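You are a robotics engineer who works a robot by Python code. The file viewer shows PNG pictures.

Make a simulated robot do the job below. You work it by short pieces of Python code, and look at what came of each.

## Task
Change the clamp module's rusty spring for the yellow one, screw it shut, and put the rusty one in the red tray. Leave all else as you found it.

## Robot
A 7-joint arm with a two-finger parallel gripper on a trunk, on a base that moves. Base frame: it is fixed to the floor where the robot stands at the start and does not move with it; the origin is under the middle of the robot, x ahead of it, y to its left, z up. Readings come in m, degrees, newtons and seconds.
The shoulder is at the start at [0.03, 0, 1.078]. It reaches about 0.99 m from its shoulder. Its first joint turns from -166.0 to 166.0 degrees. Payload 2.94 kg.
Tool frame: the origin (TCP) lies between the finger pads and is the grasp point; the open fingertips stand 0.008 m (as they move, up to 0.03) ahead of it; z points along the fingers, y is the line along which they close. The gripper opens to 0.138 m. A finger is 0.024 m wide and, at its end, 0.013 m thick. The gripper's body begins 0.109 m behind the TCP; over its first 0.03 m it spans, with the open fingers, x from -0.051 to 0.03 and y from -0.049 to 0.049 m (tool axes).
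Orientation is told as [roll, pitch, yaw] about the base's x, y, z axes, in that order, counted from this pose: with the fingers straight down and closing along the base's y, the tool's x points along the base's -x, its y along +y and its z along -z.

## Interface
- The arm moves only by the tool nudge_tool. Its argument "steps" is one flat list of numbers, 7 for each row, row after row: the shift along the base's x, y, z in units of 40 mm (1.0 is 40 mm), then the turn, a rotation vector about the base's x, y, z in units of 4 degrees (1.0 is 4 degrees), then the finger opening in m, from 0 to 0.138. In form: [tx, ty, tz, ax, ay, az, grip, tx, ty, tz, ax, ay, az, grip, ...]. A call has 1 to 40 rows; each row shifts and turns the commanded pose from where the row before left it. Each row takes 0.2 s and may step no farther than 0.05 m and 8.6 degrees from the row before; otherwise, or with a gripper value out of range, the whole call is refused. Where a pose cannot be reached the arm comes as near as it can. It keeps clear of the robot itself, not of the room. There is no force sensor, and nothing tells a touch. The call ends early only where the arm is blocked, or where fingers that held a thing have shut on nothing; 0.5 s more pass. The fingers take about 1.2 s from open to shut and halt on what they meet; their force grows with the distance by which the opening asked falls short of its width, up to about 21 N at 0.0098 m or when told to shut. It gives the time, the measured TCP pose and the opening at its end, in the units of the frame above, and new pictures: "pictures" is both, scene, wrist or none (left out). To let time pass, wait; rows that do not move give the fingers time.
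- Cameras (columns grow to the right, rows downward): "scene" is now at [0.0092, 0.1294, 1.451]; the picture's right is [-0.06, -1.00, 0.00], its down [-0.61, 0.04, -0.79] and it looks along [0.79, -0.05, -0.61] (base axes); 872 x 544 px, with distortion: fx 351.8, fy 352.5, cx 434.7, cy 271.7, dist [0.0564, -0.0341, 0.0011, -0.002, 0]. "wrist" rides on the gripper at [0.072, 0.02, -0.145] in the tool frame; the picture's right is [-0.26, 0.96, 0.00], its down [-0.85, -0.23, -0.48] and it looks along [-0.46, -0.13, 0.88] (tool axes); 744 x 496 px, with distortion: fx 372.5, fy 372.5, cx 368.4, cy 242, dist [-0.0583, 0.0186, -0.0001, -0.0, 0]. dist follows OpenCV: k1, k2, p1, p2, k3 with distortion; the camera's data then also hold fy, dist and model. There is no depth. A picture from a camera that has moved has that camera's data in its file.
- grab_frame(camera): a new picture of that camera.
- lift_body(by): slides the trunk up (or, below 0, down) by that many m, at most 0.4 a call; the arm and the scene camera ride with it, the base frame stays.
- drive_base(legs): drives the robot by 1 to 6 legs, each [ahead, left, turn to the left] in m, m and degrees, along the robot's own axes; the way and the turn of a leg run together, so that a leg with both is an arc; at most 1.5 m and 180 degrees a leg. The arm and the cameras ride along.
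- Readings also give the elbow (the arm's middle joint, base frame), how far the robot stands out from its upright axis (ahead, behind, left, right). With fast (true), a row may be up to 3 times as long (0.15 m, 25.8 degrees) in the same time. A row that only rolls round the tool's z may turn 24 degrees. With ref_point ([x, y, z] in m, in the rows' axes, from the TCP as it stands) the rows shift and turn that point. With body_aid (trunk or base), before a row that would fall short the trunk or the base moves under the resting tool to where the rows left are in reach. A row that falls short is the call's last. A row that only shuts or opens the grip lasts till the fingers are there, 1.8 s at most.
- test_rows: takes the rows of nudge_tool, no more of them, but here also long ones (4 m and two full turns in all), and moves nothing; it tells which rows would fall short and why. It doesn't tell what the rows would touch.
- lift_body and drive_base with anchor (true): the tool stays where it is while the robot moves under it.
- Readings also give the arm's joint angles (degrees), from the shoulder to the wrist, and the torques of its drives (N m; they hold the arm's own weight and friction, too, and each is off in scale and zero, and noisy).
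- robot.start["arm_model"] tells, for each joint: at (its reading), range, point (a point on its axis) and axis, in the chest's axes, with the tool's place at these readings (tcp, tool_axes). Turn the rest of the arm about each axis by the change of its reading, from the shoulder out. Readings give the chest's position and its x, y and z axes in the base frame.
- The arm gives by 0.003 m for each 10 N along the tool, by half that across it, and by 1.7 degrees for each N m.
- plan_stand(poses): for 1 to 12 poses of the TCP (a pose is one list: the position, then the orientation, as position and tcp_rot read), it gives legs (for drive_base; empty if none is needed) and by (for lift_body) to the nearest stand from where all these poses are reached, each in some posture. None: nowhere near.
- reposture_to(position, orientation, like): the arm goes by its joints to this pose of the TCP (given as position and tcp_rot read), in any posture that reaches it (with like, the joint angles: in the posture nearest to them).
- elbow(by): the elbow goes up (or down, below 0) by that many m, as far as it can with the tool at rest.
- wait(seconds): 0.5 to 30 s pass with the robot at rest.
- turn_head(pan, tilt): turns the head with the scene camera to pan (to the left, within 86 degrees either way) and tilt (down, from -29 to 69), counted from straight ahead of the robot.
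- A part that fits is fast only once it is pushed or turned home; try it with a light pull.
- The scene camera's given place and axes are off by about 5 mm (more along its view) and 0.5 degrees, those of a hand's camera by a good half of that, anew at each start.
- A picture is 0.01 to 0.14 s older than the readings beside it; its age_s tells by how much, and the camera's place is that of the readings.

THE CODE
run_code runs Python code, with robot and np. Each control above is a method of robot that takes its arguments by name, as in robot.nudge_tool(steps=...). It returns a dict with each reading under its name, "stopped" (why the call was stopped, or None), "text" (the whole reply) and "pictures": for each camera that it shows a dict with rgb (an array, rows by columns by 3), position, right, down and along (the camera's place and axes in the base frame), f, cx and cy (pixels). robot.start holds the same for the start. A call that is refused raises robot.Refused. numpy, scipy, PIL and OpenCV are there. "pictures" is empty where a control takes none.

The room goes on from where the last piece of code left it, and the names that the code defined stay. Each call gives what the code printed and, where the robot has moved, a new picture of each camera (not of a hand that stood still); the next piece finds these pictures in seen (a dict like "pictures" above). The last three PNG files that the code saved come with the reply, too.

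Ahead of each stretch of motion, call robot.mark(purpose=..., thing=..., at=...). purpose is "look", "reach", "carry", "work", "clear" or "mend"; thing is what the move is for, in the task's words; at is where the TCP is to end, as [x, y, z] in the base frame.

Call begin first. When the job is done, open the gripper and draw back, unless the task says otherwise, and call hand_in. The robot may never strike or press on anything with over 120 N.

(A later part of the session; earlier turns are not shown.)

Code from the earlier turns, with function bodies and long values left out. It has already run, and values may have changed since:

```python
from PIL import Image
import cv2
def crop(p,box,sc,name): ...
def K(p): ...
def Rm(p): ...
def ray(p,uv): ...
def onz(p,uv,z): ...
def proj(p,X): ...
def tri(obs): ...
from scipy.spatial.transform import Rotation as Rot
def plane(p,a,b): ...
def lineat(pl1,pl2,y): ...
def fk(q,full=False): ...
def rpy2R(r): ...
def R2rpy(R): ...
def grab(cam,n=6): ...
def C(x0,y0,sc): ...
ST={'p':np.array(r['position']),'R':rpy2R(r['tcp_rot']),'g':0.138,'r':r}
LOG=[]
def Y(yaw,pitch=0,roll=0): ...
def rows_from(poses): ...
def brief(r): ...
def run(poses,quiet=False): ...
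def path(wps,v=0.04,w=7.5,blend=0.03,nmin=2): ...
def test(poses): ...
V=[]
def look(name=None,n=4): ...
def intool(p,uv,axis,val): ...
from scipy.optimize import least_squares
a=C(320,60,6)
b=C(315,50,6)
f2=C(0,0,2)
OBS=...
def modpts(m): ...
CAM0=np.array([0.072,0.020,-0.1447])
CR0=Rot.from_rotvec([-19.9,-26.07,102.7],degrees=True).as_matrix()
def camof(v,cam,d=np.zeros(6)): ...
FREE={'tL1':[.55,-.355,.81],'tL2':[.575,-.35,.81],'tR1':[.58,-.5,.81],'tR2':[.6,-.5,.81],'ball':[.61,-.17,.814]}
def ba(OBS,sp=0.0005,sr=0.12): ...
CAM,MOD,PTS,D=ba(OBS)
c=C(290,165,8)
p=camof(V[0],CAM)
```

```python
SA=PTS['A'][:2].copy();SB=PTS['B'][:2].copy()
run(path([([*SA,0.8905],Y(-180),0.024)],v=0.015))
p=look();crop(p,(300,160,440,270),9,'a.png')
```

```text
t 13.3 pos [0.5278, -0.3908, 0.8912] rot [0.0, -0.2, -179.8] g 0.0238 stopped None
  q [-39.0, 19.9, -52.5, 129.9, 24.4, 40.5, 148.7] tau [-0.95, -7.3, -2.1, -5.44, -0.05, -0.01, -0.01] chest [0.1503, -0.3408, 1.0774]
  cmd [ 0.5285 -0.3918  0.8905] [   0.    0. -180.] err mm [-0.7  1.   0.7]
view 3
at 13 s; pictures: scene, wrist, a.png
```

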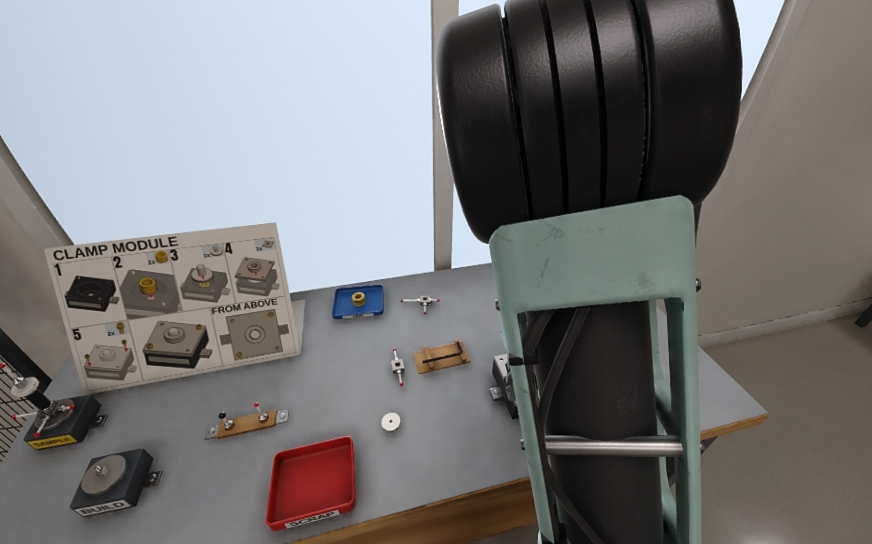

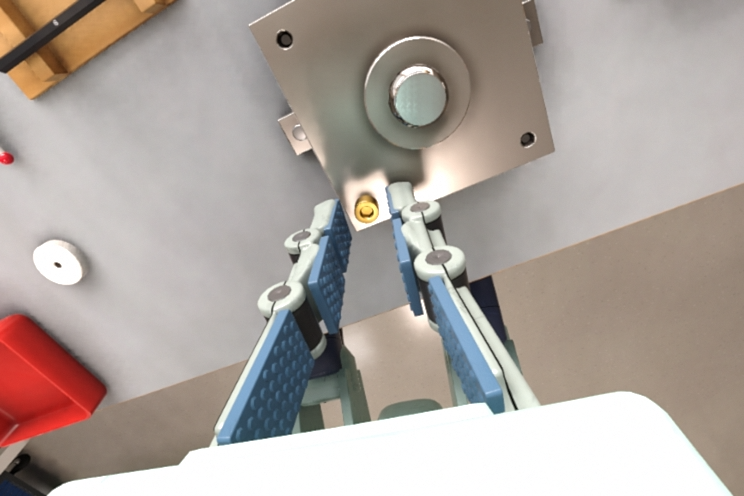

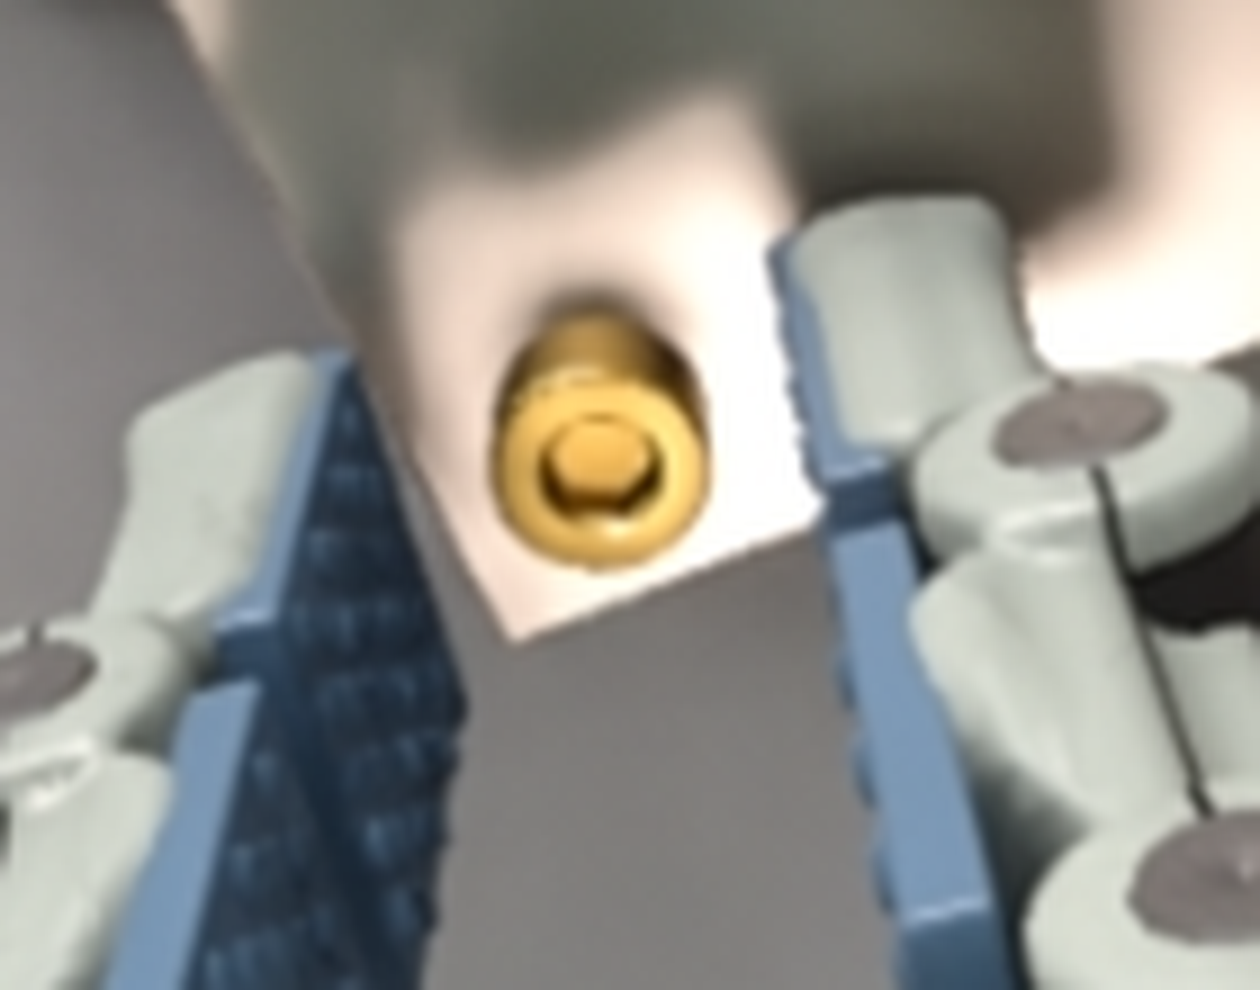

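```python
c=C(300,160,9)
OBS[3]={'A':c(602,474),'cFL':c(513,646),'pinL':(284,39),'pinR':(528,139),'cBL':(248.3,24.3),'cFR':(554,151)}
p=camof(V[3],CAM)
for k in OBS[3]: print(k,proj(p,PTS[k])[0]-OBS[3][k])
print('L',intool(p,c(353,350),0,.0112),intool(p,c(467,706),0,-.0112),'R',intool(p,c(768,247),0,.0112))
def grip(g,extra=0,quiet=False): return run([(ST['p'],ST['R'],g)]*(1+extra),quiet)
def spin(deg,dz=0,g=None,w=22,dxy=(0,0)):
    n=max(2,int(np.ceil(abs(deg)/w+1)))
    sp=np.minimum(1,np.minimum((np.arange(n)+1)/2,(n-np.arange(n))/2));x=np.cumsum(sp)/sp.sum()
    return [(ST['p']+np.array([dxy[0],dxy[1],dz])*f,Rot.from_euler('z',deg*f,degrees=True).as_matrix()@ST['R'],ST['g'] if g is None else g) for f in x]
grip(0.0)
p=look();crop(p,(300,160,440,270),9,'a.png')
robot.mark(purpose="work",thing="clamp module's front screw",at=[*SA,0.8905])
run(spin(30,w=8))
p=look();crop(p,(300,160,440,270),9,'b.png')
```

```text
A [0.2238 3.3855]
cFL [-0.4323  4.5255]
pinL [-0.3932  3.5179]
pinR [0.9033 4.0688]
cBL [-1.4524  3.7516]
cFR [2.7182 3.9522]
L [ 0.0112 -0.0113  0.0277] [-0.0112 -0.0113  0.0268] R [0.0112 0.0122 0.0273]
t 14.1 pos [0.5278, -0.3908, 0.8913] rot [0.0, -0.2, -179.8] g 0.0 stopped None
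  q [-39.0, 19.8, -52.6, 130.0, 24.4, 40.5, 148.7] tau [-0.93, -6.81, -2.01, -5.84, -0.04, 0.04, -0.04] chest [0.1503, -0.3408, 1.0774]
  cmd [ 0.5285 -0.3918  0.8905] [   0.    0. -180.] err mm [-0.7  1.   0.8]
view 4
t 15.6 pos [0.528, -0.3902, 0.8903] rot [-0.2, 0.0, -150.1] g 0.0 stopped None
  q [-33.0, 17.6, -45.4, 130.0, 20.1, 39.3, 123.0] tau [-1.25, -6.75, -1.71, -5.81, -0.07, -0.02, 0.0] chest [0.1503, -0.3409, 1.0774]
  cmd [ 0.5285 -0.3918  0.8905] [   0.    0. -150.] err mm [-0.5  1.6 -0.2]
view 5
at 16 s; pictures: scene, wrist, a.png, b.png
```

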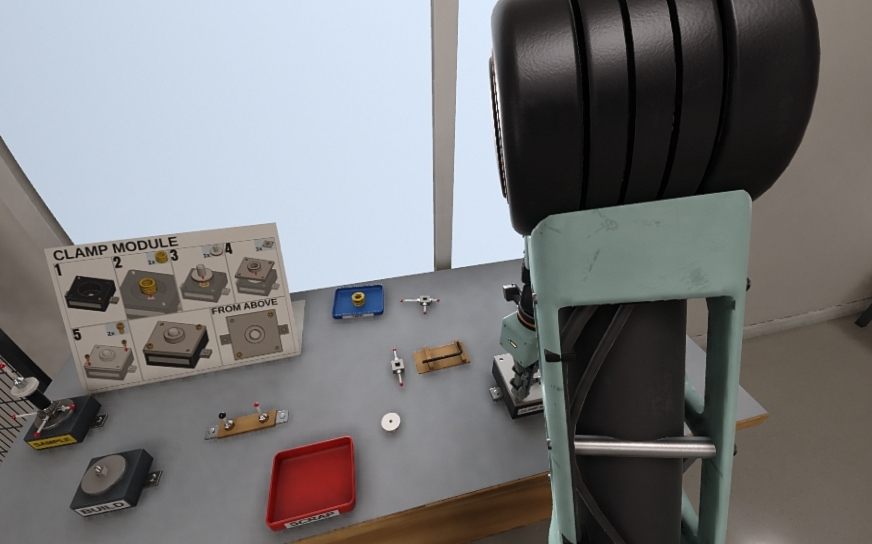

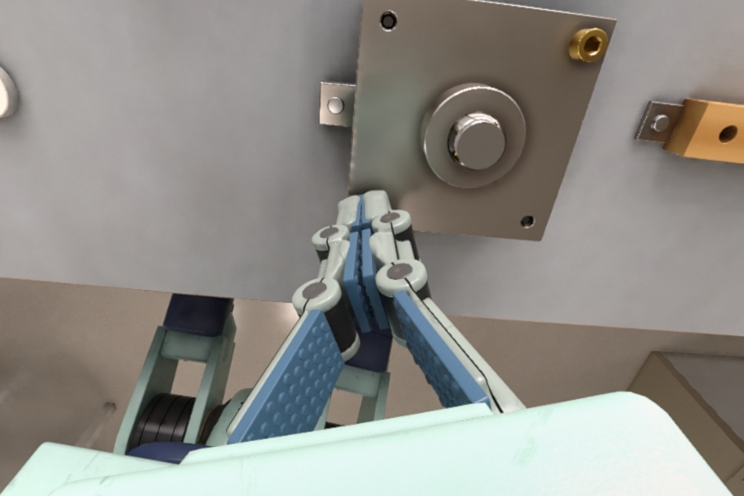

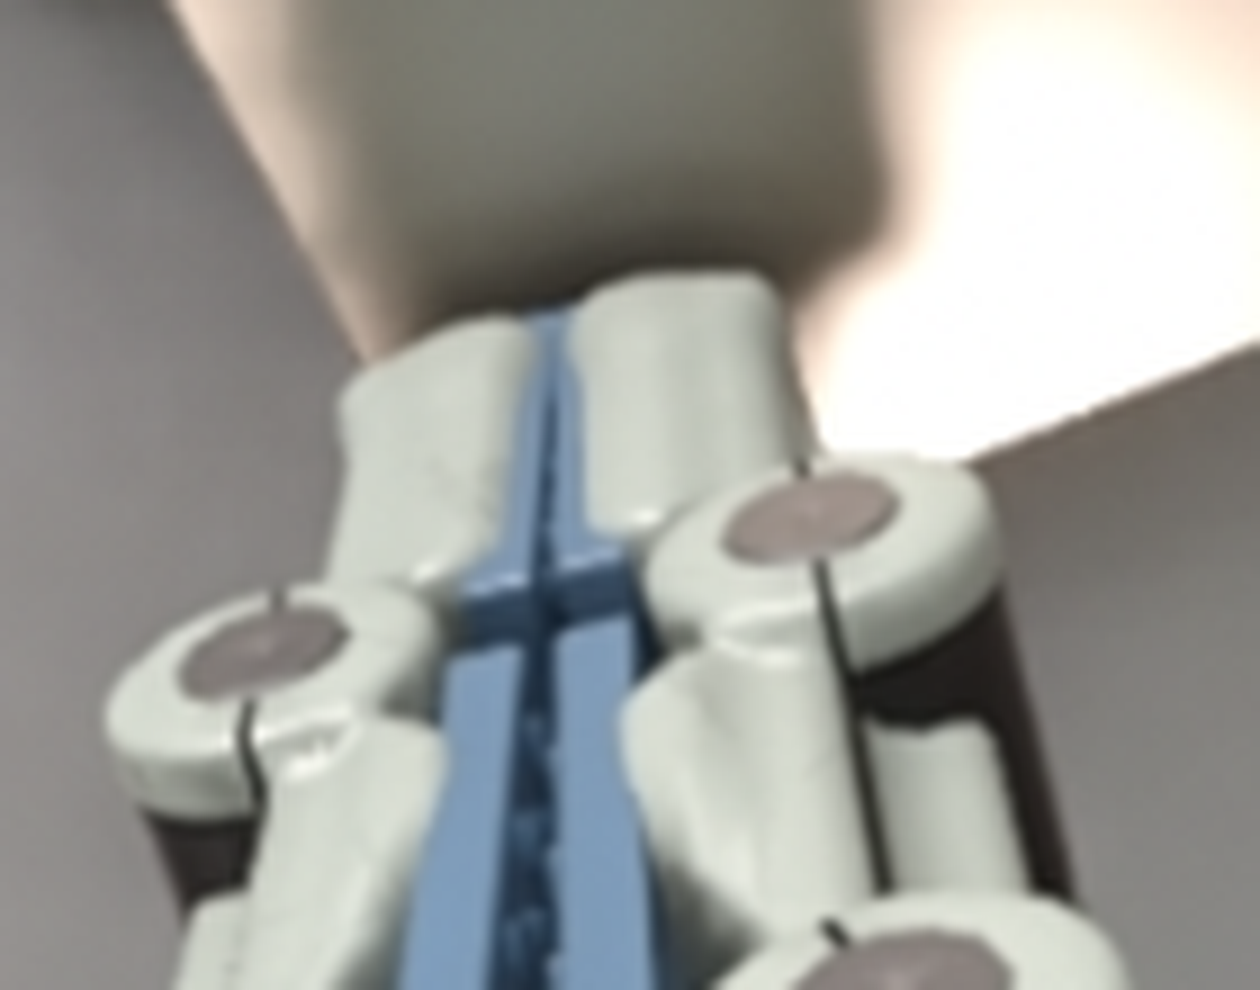

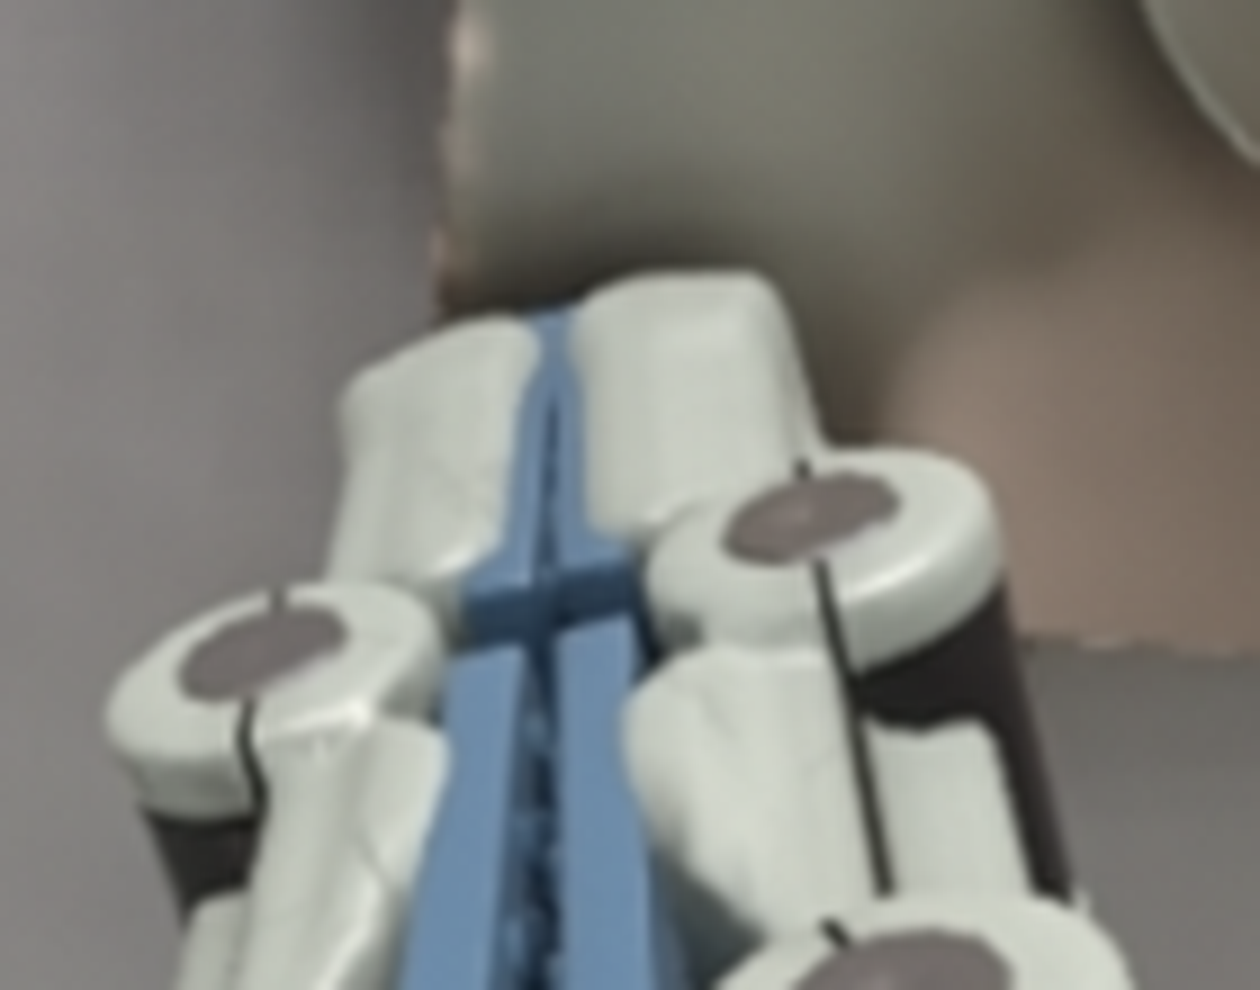

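```python
crop(V[3],(235,0,565,245),4.5,'a.png')
crop(V[5],(310,0,744,250),3.5,'b.png')
crop(V[2],(590,0,744,80),8,'c.png')
for v in V: print(v['cR'].T@(v['position']-v['cp']),Rot.from_matrix(v['cR'].T@Rm(v)).as_rotvec(degrees=True))
for p_,R_,r in LOG:
    Pq,Tq=fk(r['joint angles']);Ca=np.array(r['chest axes']).T
    print(((Ca@Pq+r['chest position']-p_)*1e3).round(1),((np.array(r['position'])-p_)*1e3).round(1),Rot.from_matrix(Ca@Tq@R_.T).as_rotvec(degrees=True).round(2))
```

```text
[ 0.0734  0.0202 -0.146 ] [-19.594  -26.1917 102.6815]
[ 0.0718  0.0203 -0.1443] [-20.0172 -26.2873 102.7357]
[ 0.0718  0.02   -0.1436] [-20.0336 -25.8305 102.7957]
[ 0.0708  0.0199 -0.145 ] [-20.082  -26.0554 102.5594]
[ 0.0708  0.0199 -0.1452] [-20.0527 -26.0458 102.5528]
[ 0.0713  0.0193 -0.1442] [-19.7799 -26.2667 102.7659]
[-0.7 -0.7  1.1] [-1.4  0.   2.4] [-0.28  0.2  -0.03]
[ 1.3  1.3 -0.7] [ 1.   0.8 -0.9] [-0.22  0.13 -0.03]
[ 1.2  0.3 -1.5] [ 0.4  0.2 -0.9] [-0.14  0.04  0.09]
[-0.1  0.3 -0.3] [-0.7  1.   0.7] [-0.06  0.21  0.16]
[-0.8 -0.1 -0.1] [-0.7  1.   0.8] [-0.    0.2   0.04]
[ 0.   1.  -0.2] [-0.5  1.6 -0.2] [ 0.17  0.06 -0.13]
at 16 s; pictures: a.png, b.png, c.png
```

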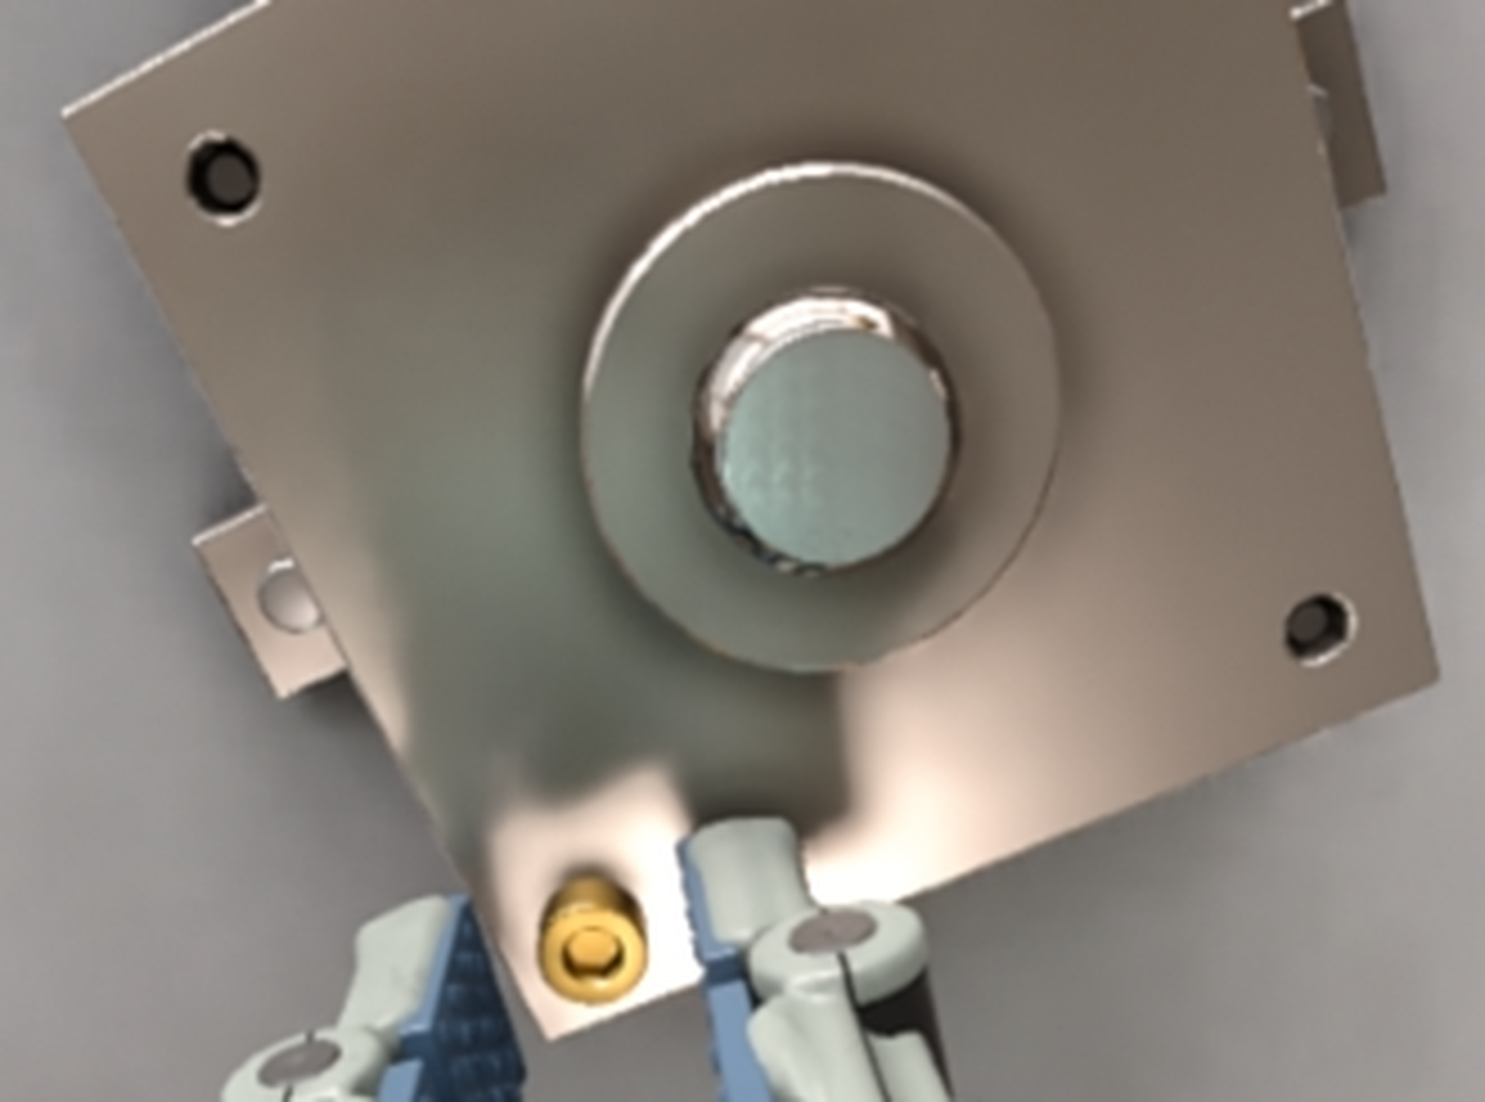

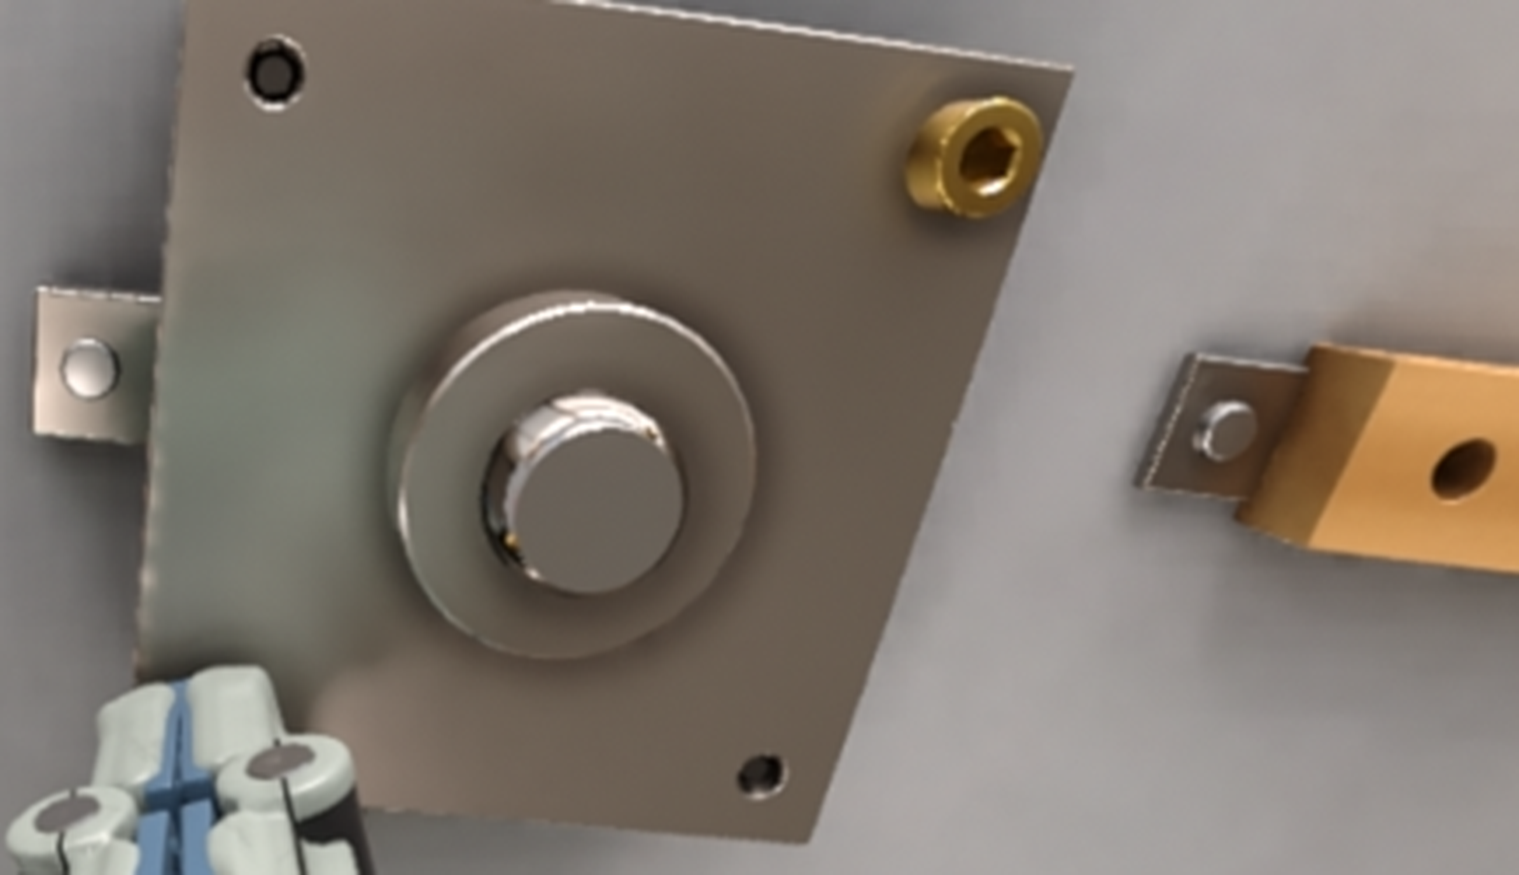

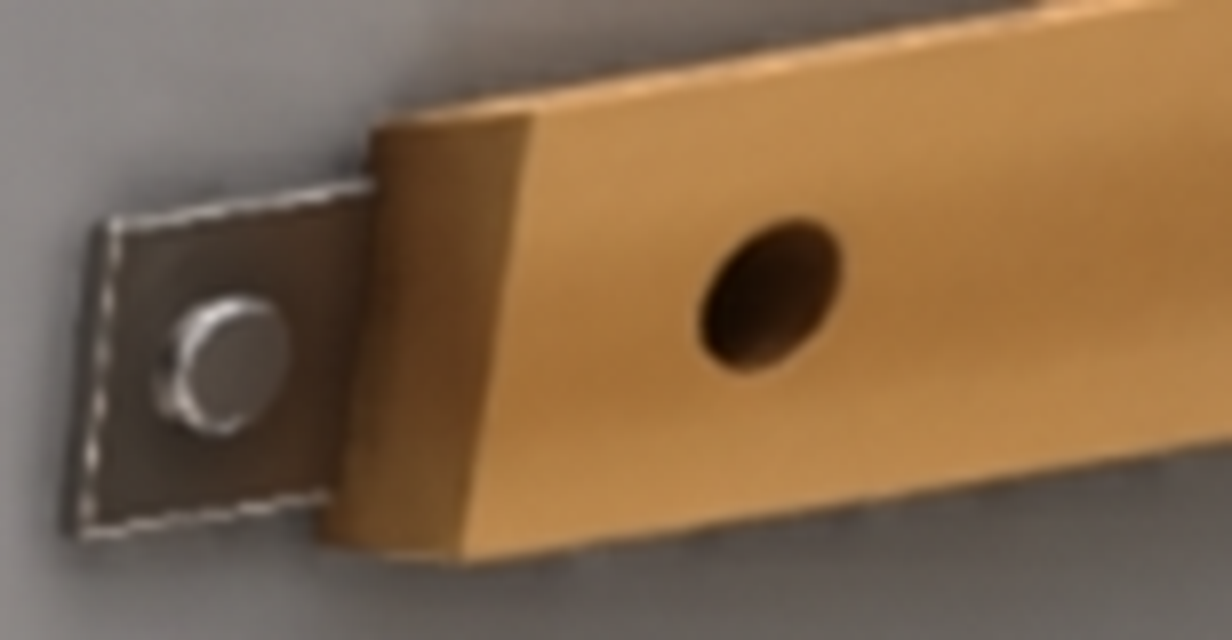

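```python
a=C(235,0,4.5);b=C(310,0,3.5);c=C(590,0,8)
OBS[3].update({'pinL':a(223,178),'pinR':a(1321,628),'cBL':a(60,112),'cFR':a(1440,679),'tL1':a(280,701),'tL2':a(191,540),'tR1':a(1386,193),'rod':a(837,448),'boss':a(821,418),'ball':(6.3,158.3)})
OBS[5]={'pinL':b(275,72),'pinR':b(763,776),'cBR':b(1076,66),'cFR':b(809,843),'B':b(992,158),'tL1':b(33,435),'tL2':b(37,286),'rod':b(598,510),'boss':b(577,480),'h1':b(1464,469),'bk1':b(1307,546),'bk2':b(1398,357)}
cc=C(295,0,6)
OBS[2].update({'rod':cc(836,678),'boss':cc(822,642),'h1':c(771,295),'bk1':c(460,565),'bk2':c(537,103)})
OBS[0].update({'bk1':f2(568,440)})
FREE.update({'rod':[.577,-.427,.885],'boss':[.577,-.427,.875],'h1':[.61,-.59,.83],'bk1':[.6,-.57,.83],'bk2':[.62,-.57,.83]})
del OBS[0]['bk1']
def estpose(v,r):
    Rc=Rm(v)@CR0.T
    Pq,Tq=fk(r['joint angles']);Ca=np.array(r['chest axes']).T
    R=Rot.from_matrix([Rc,rpy2R(r['tcp_rot'])]).mean().as_matrix()
    pc=v['position']-R@CAM0
    return (0.4*pc+0.4*np.array(r['position'])+0.2*(Ca@Pq+r['chest position'])),R
for v,(p_,R_,r) in zip(V,LOG):
    v['cmdp'],v['cmdR']=p_,R_;v['cp'],v['cR']=estpose(v,r)
CAM,MOD,PTS,D=ba(OBS,0.0005,0.1)
for k in PTS: print(k,PTS[k])
for j,i in enumerate(OBS):
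    cc=camof(V[i],CAM,D[j]);print(i,{k:tuple((proj(cc,PTS[k])[0]-OBS[i][k]).round(1)) for k in OBS[i] if np.abs(proj(cc,PTS[k])[0]-OBS[i][k]).max()>.5})
c=C(300,160,9);p=camof(V[3],CAM)
for w in (.0112,.012):print('L',intool(p,c(353,350),0,w),intool(p,c(467,706),0,-w),'R',intool(p,c(768,247),0,w),'closed',intool(p,c(553,311),0,w))
```

```text
cost 64.01574786682833 n 162 cam [ 3.2682  1.0103 -0.0771] [-0.0262  0.0023  0.1657] sd [0.697  0.5221 2.9984] [0.0665 0.1088 0.3279]
mod [ 0.5779 -0.4277  9.0685  0.851   0.0554  0.0438  0.0439  0.0079] sd [0.0003 0.0003 0.3317 0.0033 0.0003 0.0003 0.0003 0.0003]
[[ 0.3  -0.19 -0.24 -0.04  0.11  0.15]
 [-0.14  0.52  0.15 -0.11  0.02  0.07]
 [ 0.13  0.01  0.07  0.02  0.01 -0.03]
 [-0.1  -0.36 -0.29 -0.03  0.01 -0.13]
 [-0.19  0.02  0.32 -0.05 -0.03 -0.07]]
A [ 0.5277 -0.3914  0.8589]
B [ 0.628  -0.464   0.8589]
pinR [ 0.5414 -0.4779  0.851 ]
pinL [ 0.6143 -0.3774  0.851 ]
cFL [ 0.5144 -0.3817  0.8507]
cFR [ 0.5318 -0.4912  0.8507]
cBR [ 0.6413 -0.4737  0.8507]
cBL [ 0.6239 -0.3642  0.8507]
tL1 [ 0.5537 -0.3531  0.8058]
tL2 [ 0.5776 -0.3495  0.8065]
tR1 [ 0.5786 -0.5058  0.8071]
tR2 [ 0.602  -0.5024  0.807 ]
ball [ 0.604  -0.1656  0.8016]
rod [ 0.5775 -0.4277  0.8759]
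boss [ 0.5785 -0.4281  0.8629]
h1 [ 0.6139 -0.5899  0.8168]
bk1 [ 0.595  -0.5716  0.817 ]
bk2 [ 0.6265 -0.5687  0.8144]
0 {'cFR': (np.float64(-0.2), np.float64(1.0)), 'cBR': (np.float64(-0.6), np.float64(-0.7)), 'tL2': (np.float64(0.5), np.float64(-0.1))}
1 {'B': (np.float64(0.6), np.float64(0.4)), 'pinL': (np.float64(0.3), np.float64(-0.7)), 'cBL': (np.float64(-0.6), np.float64(0.4))}
2 {'A': (np.float64(0.1), np.float64(0.6)), 'cFL': (np.float64(-0.1), np.float64(-0.6))}
3 {}
5 {'cFR': (np.float64(0.2), np.float64(0.5)), 'B': (np.float64(-0.6), np.float64(-0.0))}
L [ 0.0112 -0.0122  0.032 ] [-0.0112 -0.0121  0.0298] R [0.0112 0.0119 0.0313] closed [ 0.0112 -0.0004  0.0299]
L [ 0.012  -0.0118  0.0297] [-0.012  -0.0124  0.0314] R [0.012  0.012  0.0291] closed [ 0.012  -0.0002  0.0278]
at 16 s; pictures: none, as the robot has not moved
```

```python
def look(name=None,n=4):
    p=grab('wrist',n);r=ST['r'];p['cmdp']=ST['p'].copy();p['cmdR']=ST['R'].copy();p['g']=r['grip_width'];p['cp'],p['cR']=estpose(p,r);V.append(p)
    if name: crop(p,(0,0,744,496),2,name)
    print('view',len(V)-1,'est-cmd mm',((p['cp']-ST['p'])*1e3).round(1));return camof(p,CAM)
def tipc(p,name): crop(p,(300,160,440,270),9,name)
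TC=C(300,160,9)
SA=PTS['A'][:2].copy();SB=PTS['B'][:2].copy()
robot.mark(purpose="mend",thing="clamp module's front screw",at=[*SA,0.8825])
run([(ST['p'],ST['R'],0.024)]+path([([*SA,0.8825],Y(-150),0.024)],v=0.01)[:0]+[(q,R_,0.024) for q,R_,_ in path([([*SA,0.8825],Y(-150),0.024)],v=0.01)])
p=look();tipc(p,'a.png')
grip(0.0);p=look();tipc(p,'b.png')
```

```text
t 17.0 pos [0.5273, -0.3916, 0.8833] rot [-0.1, 0.0, -150.0] g 0.0237 stopped None
  q [-32.1, 18.7, -44.5, 130.3, 21.4, 38.2, 121.8] tau [-0.59, -6.73, -1.49, -4.99, 0.08, -0.02, -0.1] chest [0.1503, -0.3408, 1.0775]
  cmd [ 0.5277 -0.3914  0.8825] [   0.    0. -150.] err mm [-0.4 -0.2  0.8]
view 6 est-cmd mm [-0.5  0.2  0.6]
t 17.8 pos [0.5278, -0.3909, 0.8827] rot [0.0, 0.1, -150.0] g 0.0131 stopped None
  q [-32.0, 18.8, -44.5, 130.4, 21.5, 38.0, 121.7] tau [-1.04, -7.43, -1.3, -5.27, 0.15, 0.16, -0.1] chest [0.1503, -0.3409, 1.0774]
  cmd [ 0.5277 -0.3914  0.8825] [   0.    0. -150.] err mm [0.1 0.5 0.2]
view 7 est-cmd mm [ 0.3 -0.   0.3]
at 18 s; pictures: scene, wrist, a.png, b.png
```

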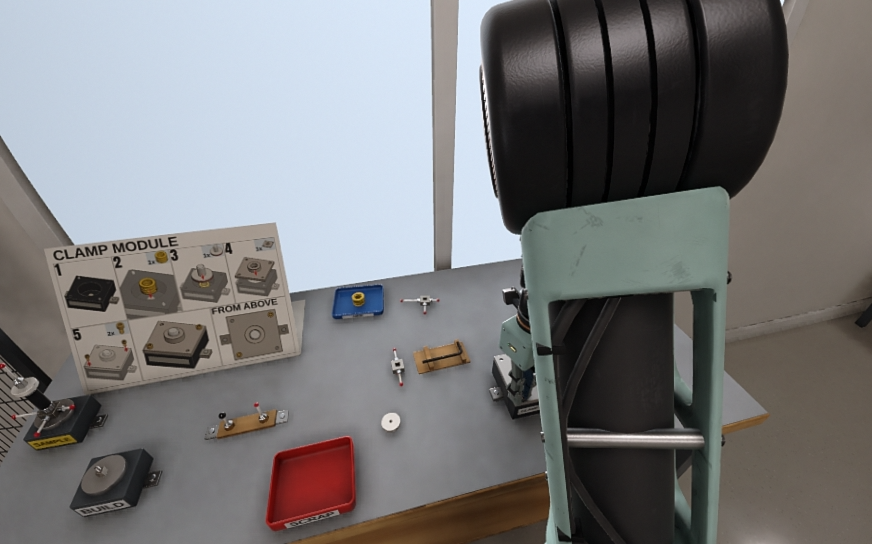

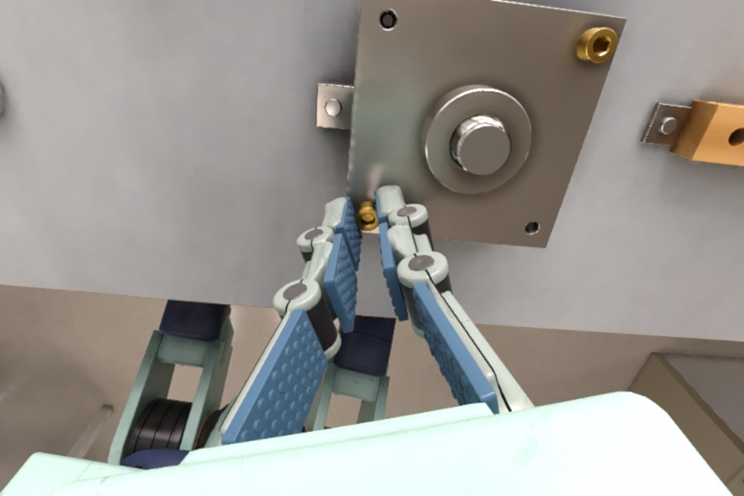

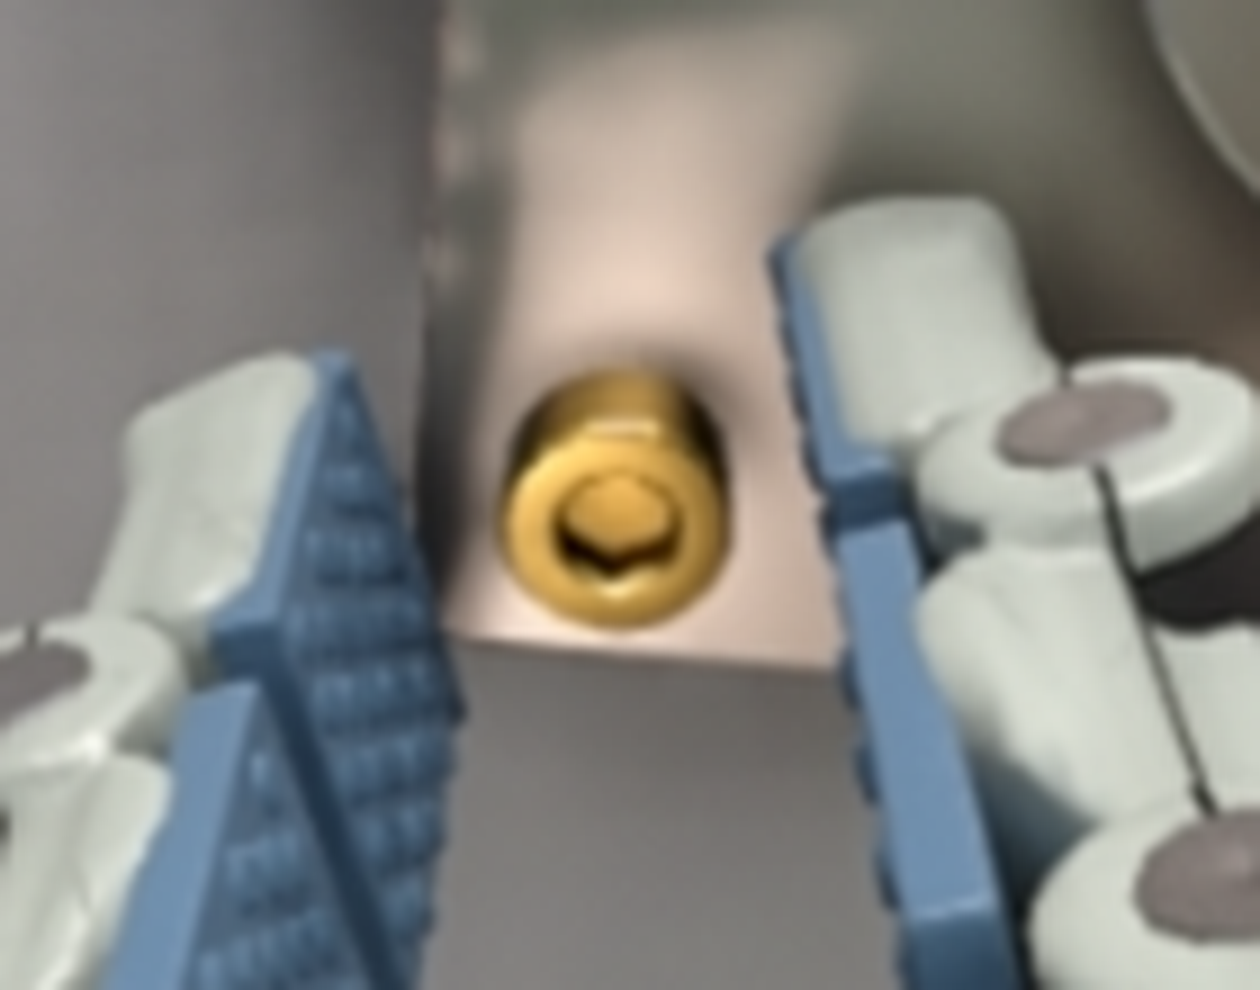

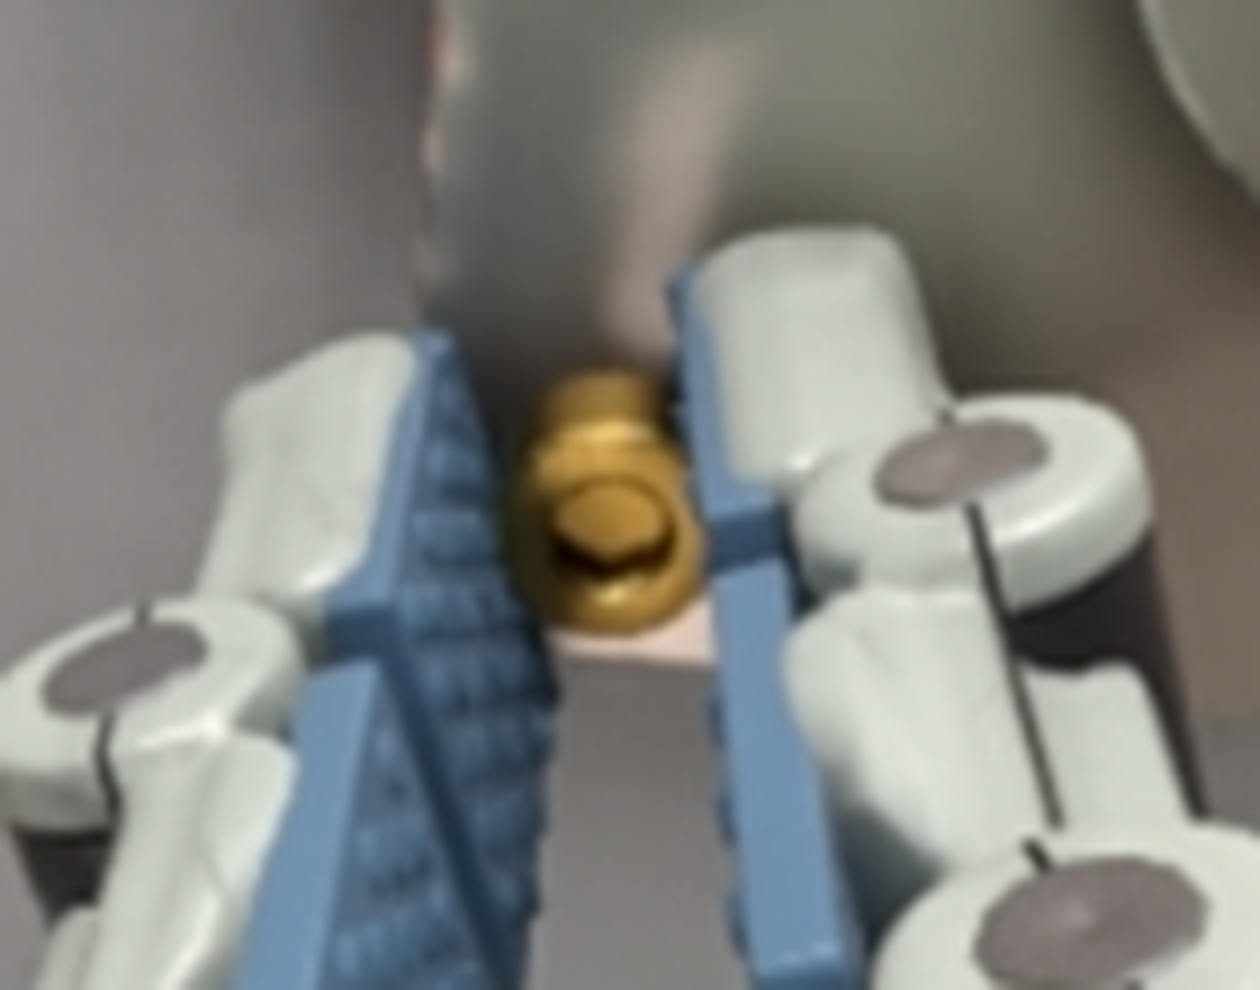

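```python
print(robot.grab_frame(camera='wrist').keys())
robot.mark(purpose="work",thing="clamp module's front screw",at=[*SA,0.8825])
run(spin(30,w=8))
p=look();tipc(p,'a.png')
```

```text
dict_keys(['stopped', 'text', 'taken', 'pictures'])
t 19.1 pos [0.5279, -0.3909, 0.8827] rot [0.1, -0.4, -120.2] g 0.0131 stopped None
  q [-26.5, 17.1, -37.8, 130.5, 16.9, 37.1, 96.1] tau [-0.84, -8.61, -1.36, -6.8, 0.02, 0.42, -0.04] chest [0.1494, -0.3414, 1.0785]
  cmd [ 0.5277 -0.3914  0.8825] [   0.    0. -120.] err mm [0.2 0.5 0.2]
view 8 est-cmd mm [ 0.1  0.1 -0.6]
at 19 s; pictures: scene, wrist, a.png
```

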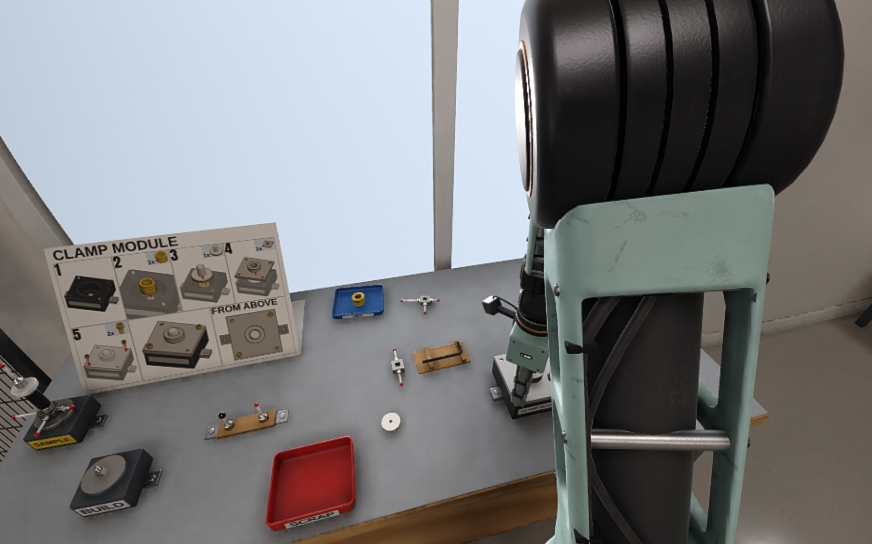

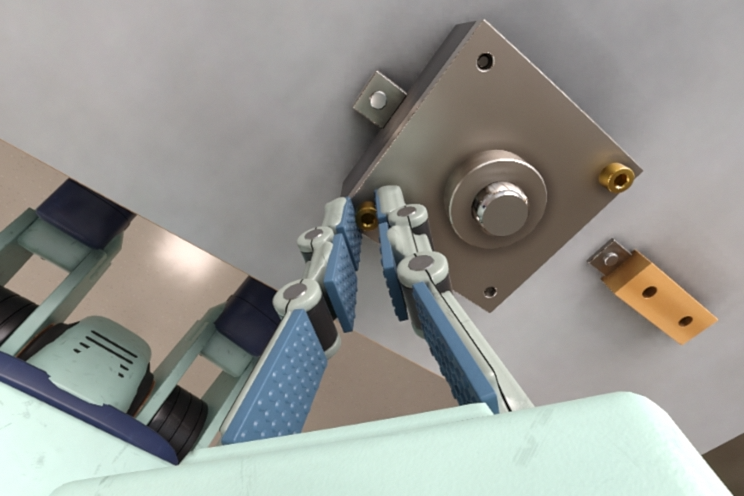

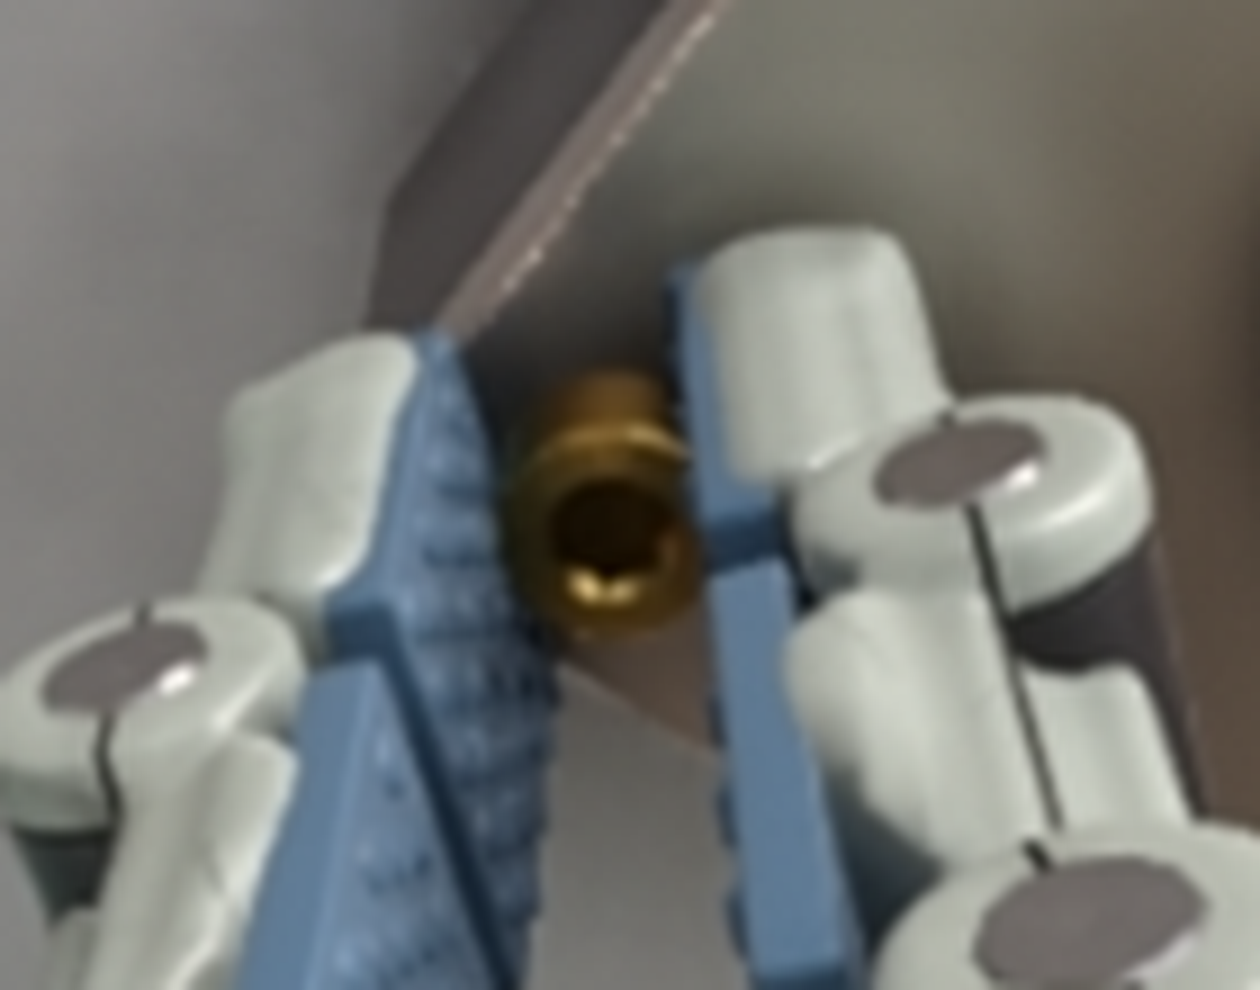

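```python
def rect(p,c,half=0.008,n=400,R=np.eye(3),gam=1.0):
    g=np.linspace(half,-half,n);X,Yy=np.meshgrid(g,g,indexing='ij')
    pts=np.c_[X.ravel(),Yy.ravel(),np.zeros(n*n)]@R.T+c
    uv=proj(p,pts).reshape(n,n,2).astype(np.float32)
    im=cv2.remap(p['rgb'],uv[...,0],uv[...,1],cv2.INTER_LANCZOS4).astype(float)/255
    return (im**gam*255).astype(np.uint8)
ims=[]
for i in (3,6,7,8):
    p=camof(V[i],CAM);ims.append(rect(p,PTS['A'],gam=.5 if i==8 else 1))
im2=[]
for i in (1,5,7,8):
    p=camof(V[i],CAM);im2.append(rect(p,PTS['B'],gam=.8))
Image.fromarray(np.vstack([np.hstack(ims),np.hstack(im2)])).save('a.png')
crop(V[8],(575,225,744,355),8,'b.png')
```

```text
at 19 s; pictures: a.png, b.png
```

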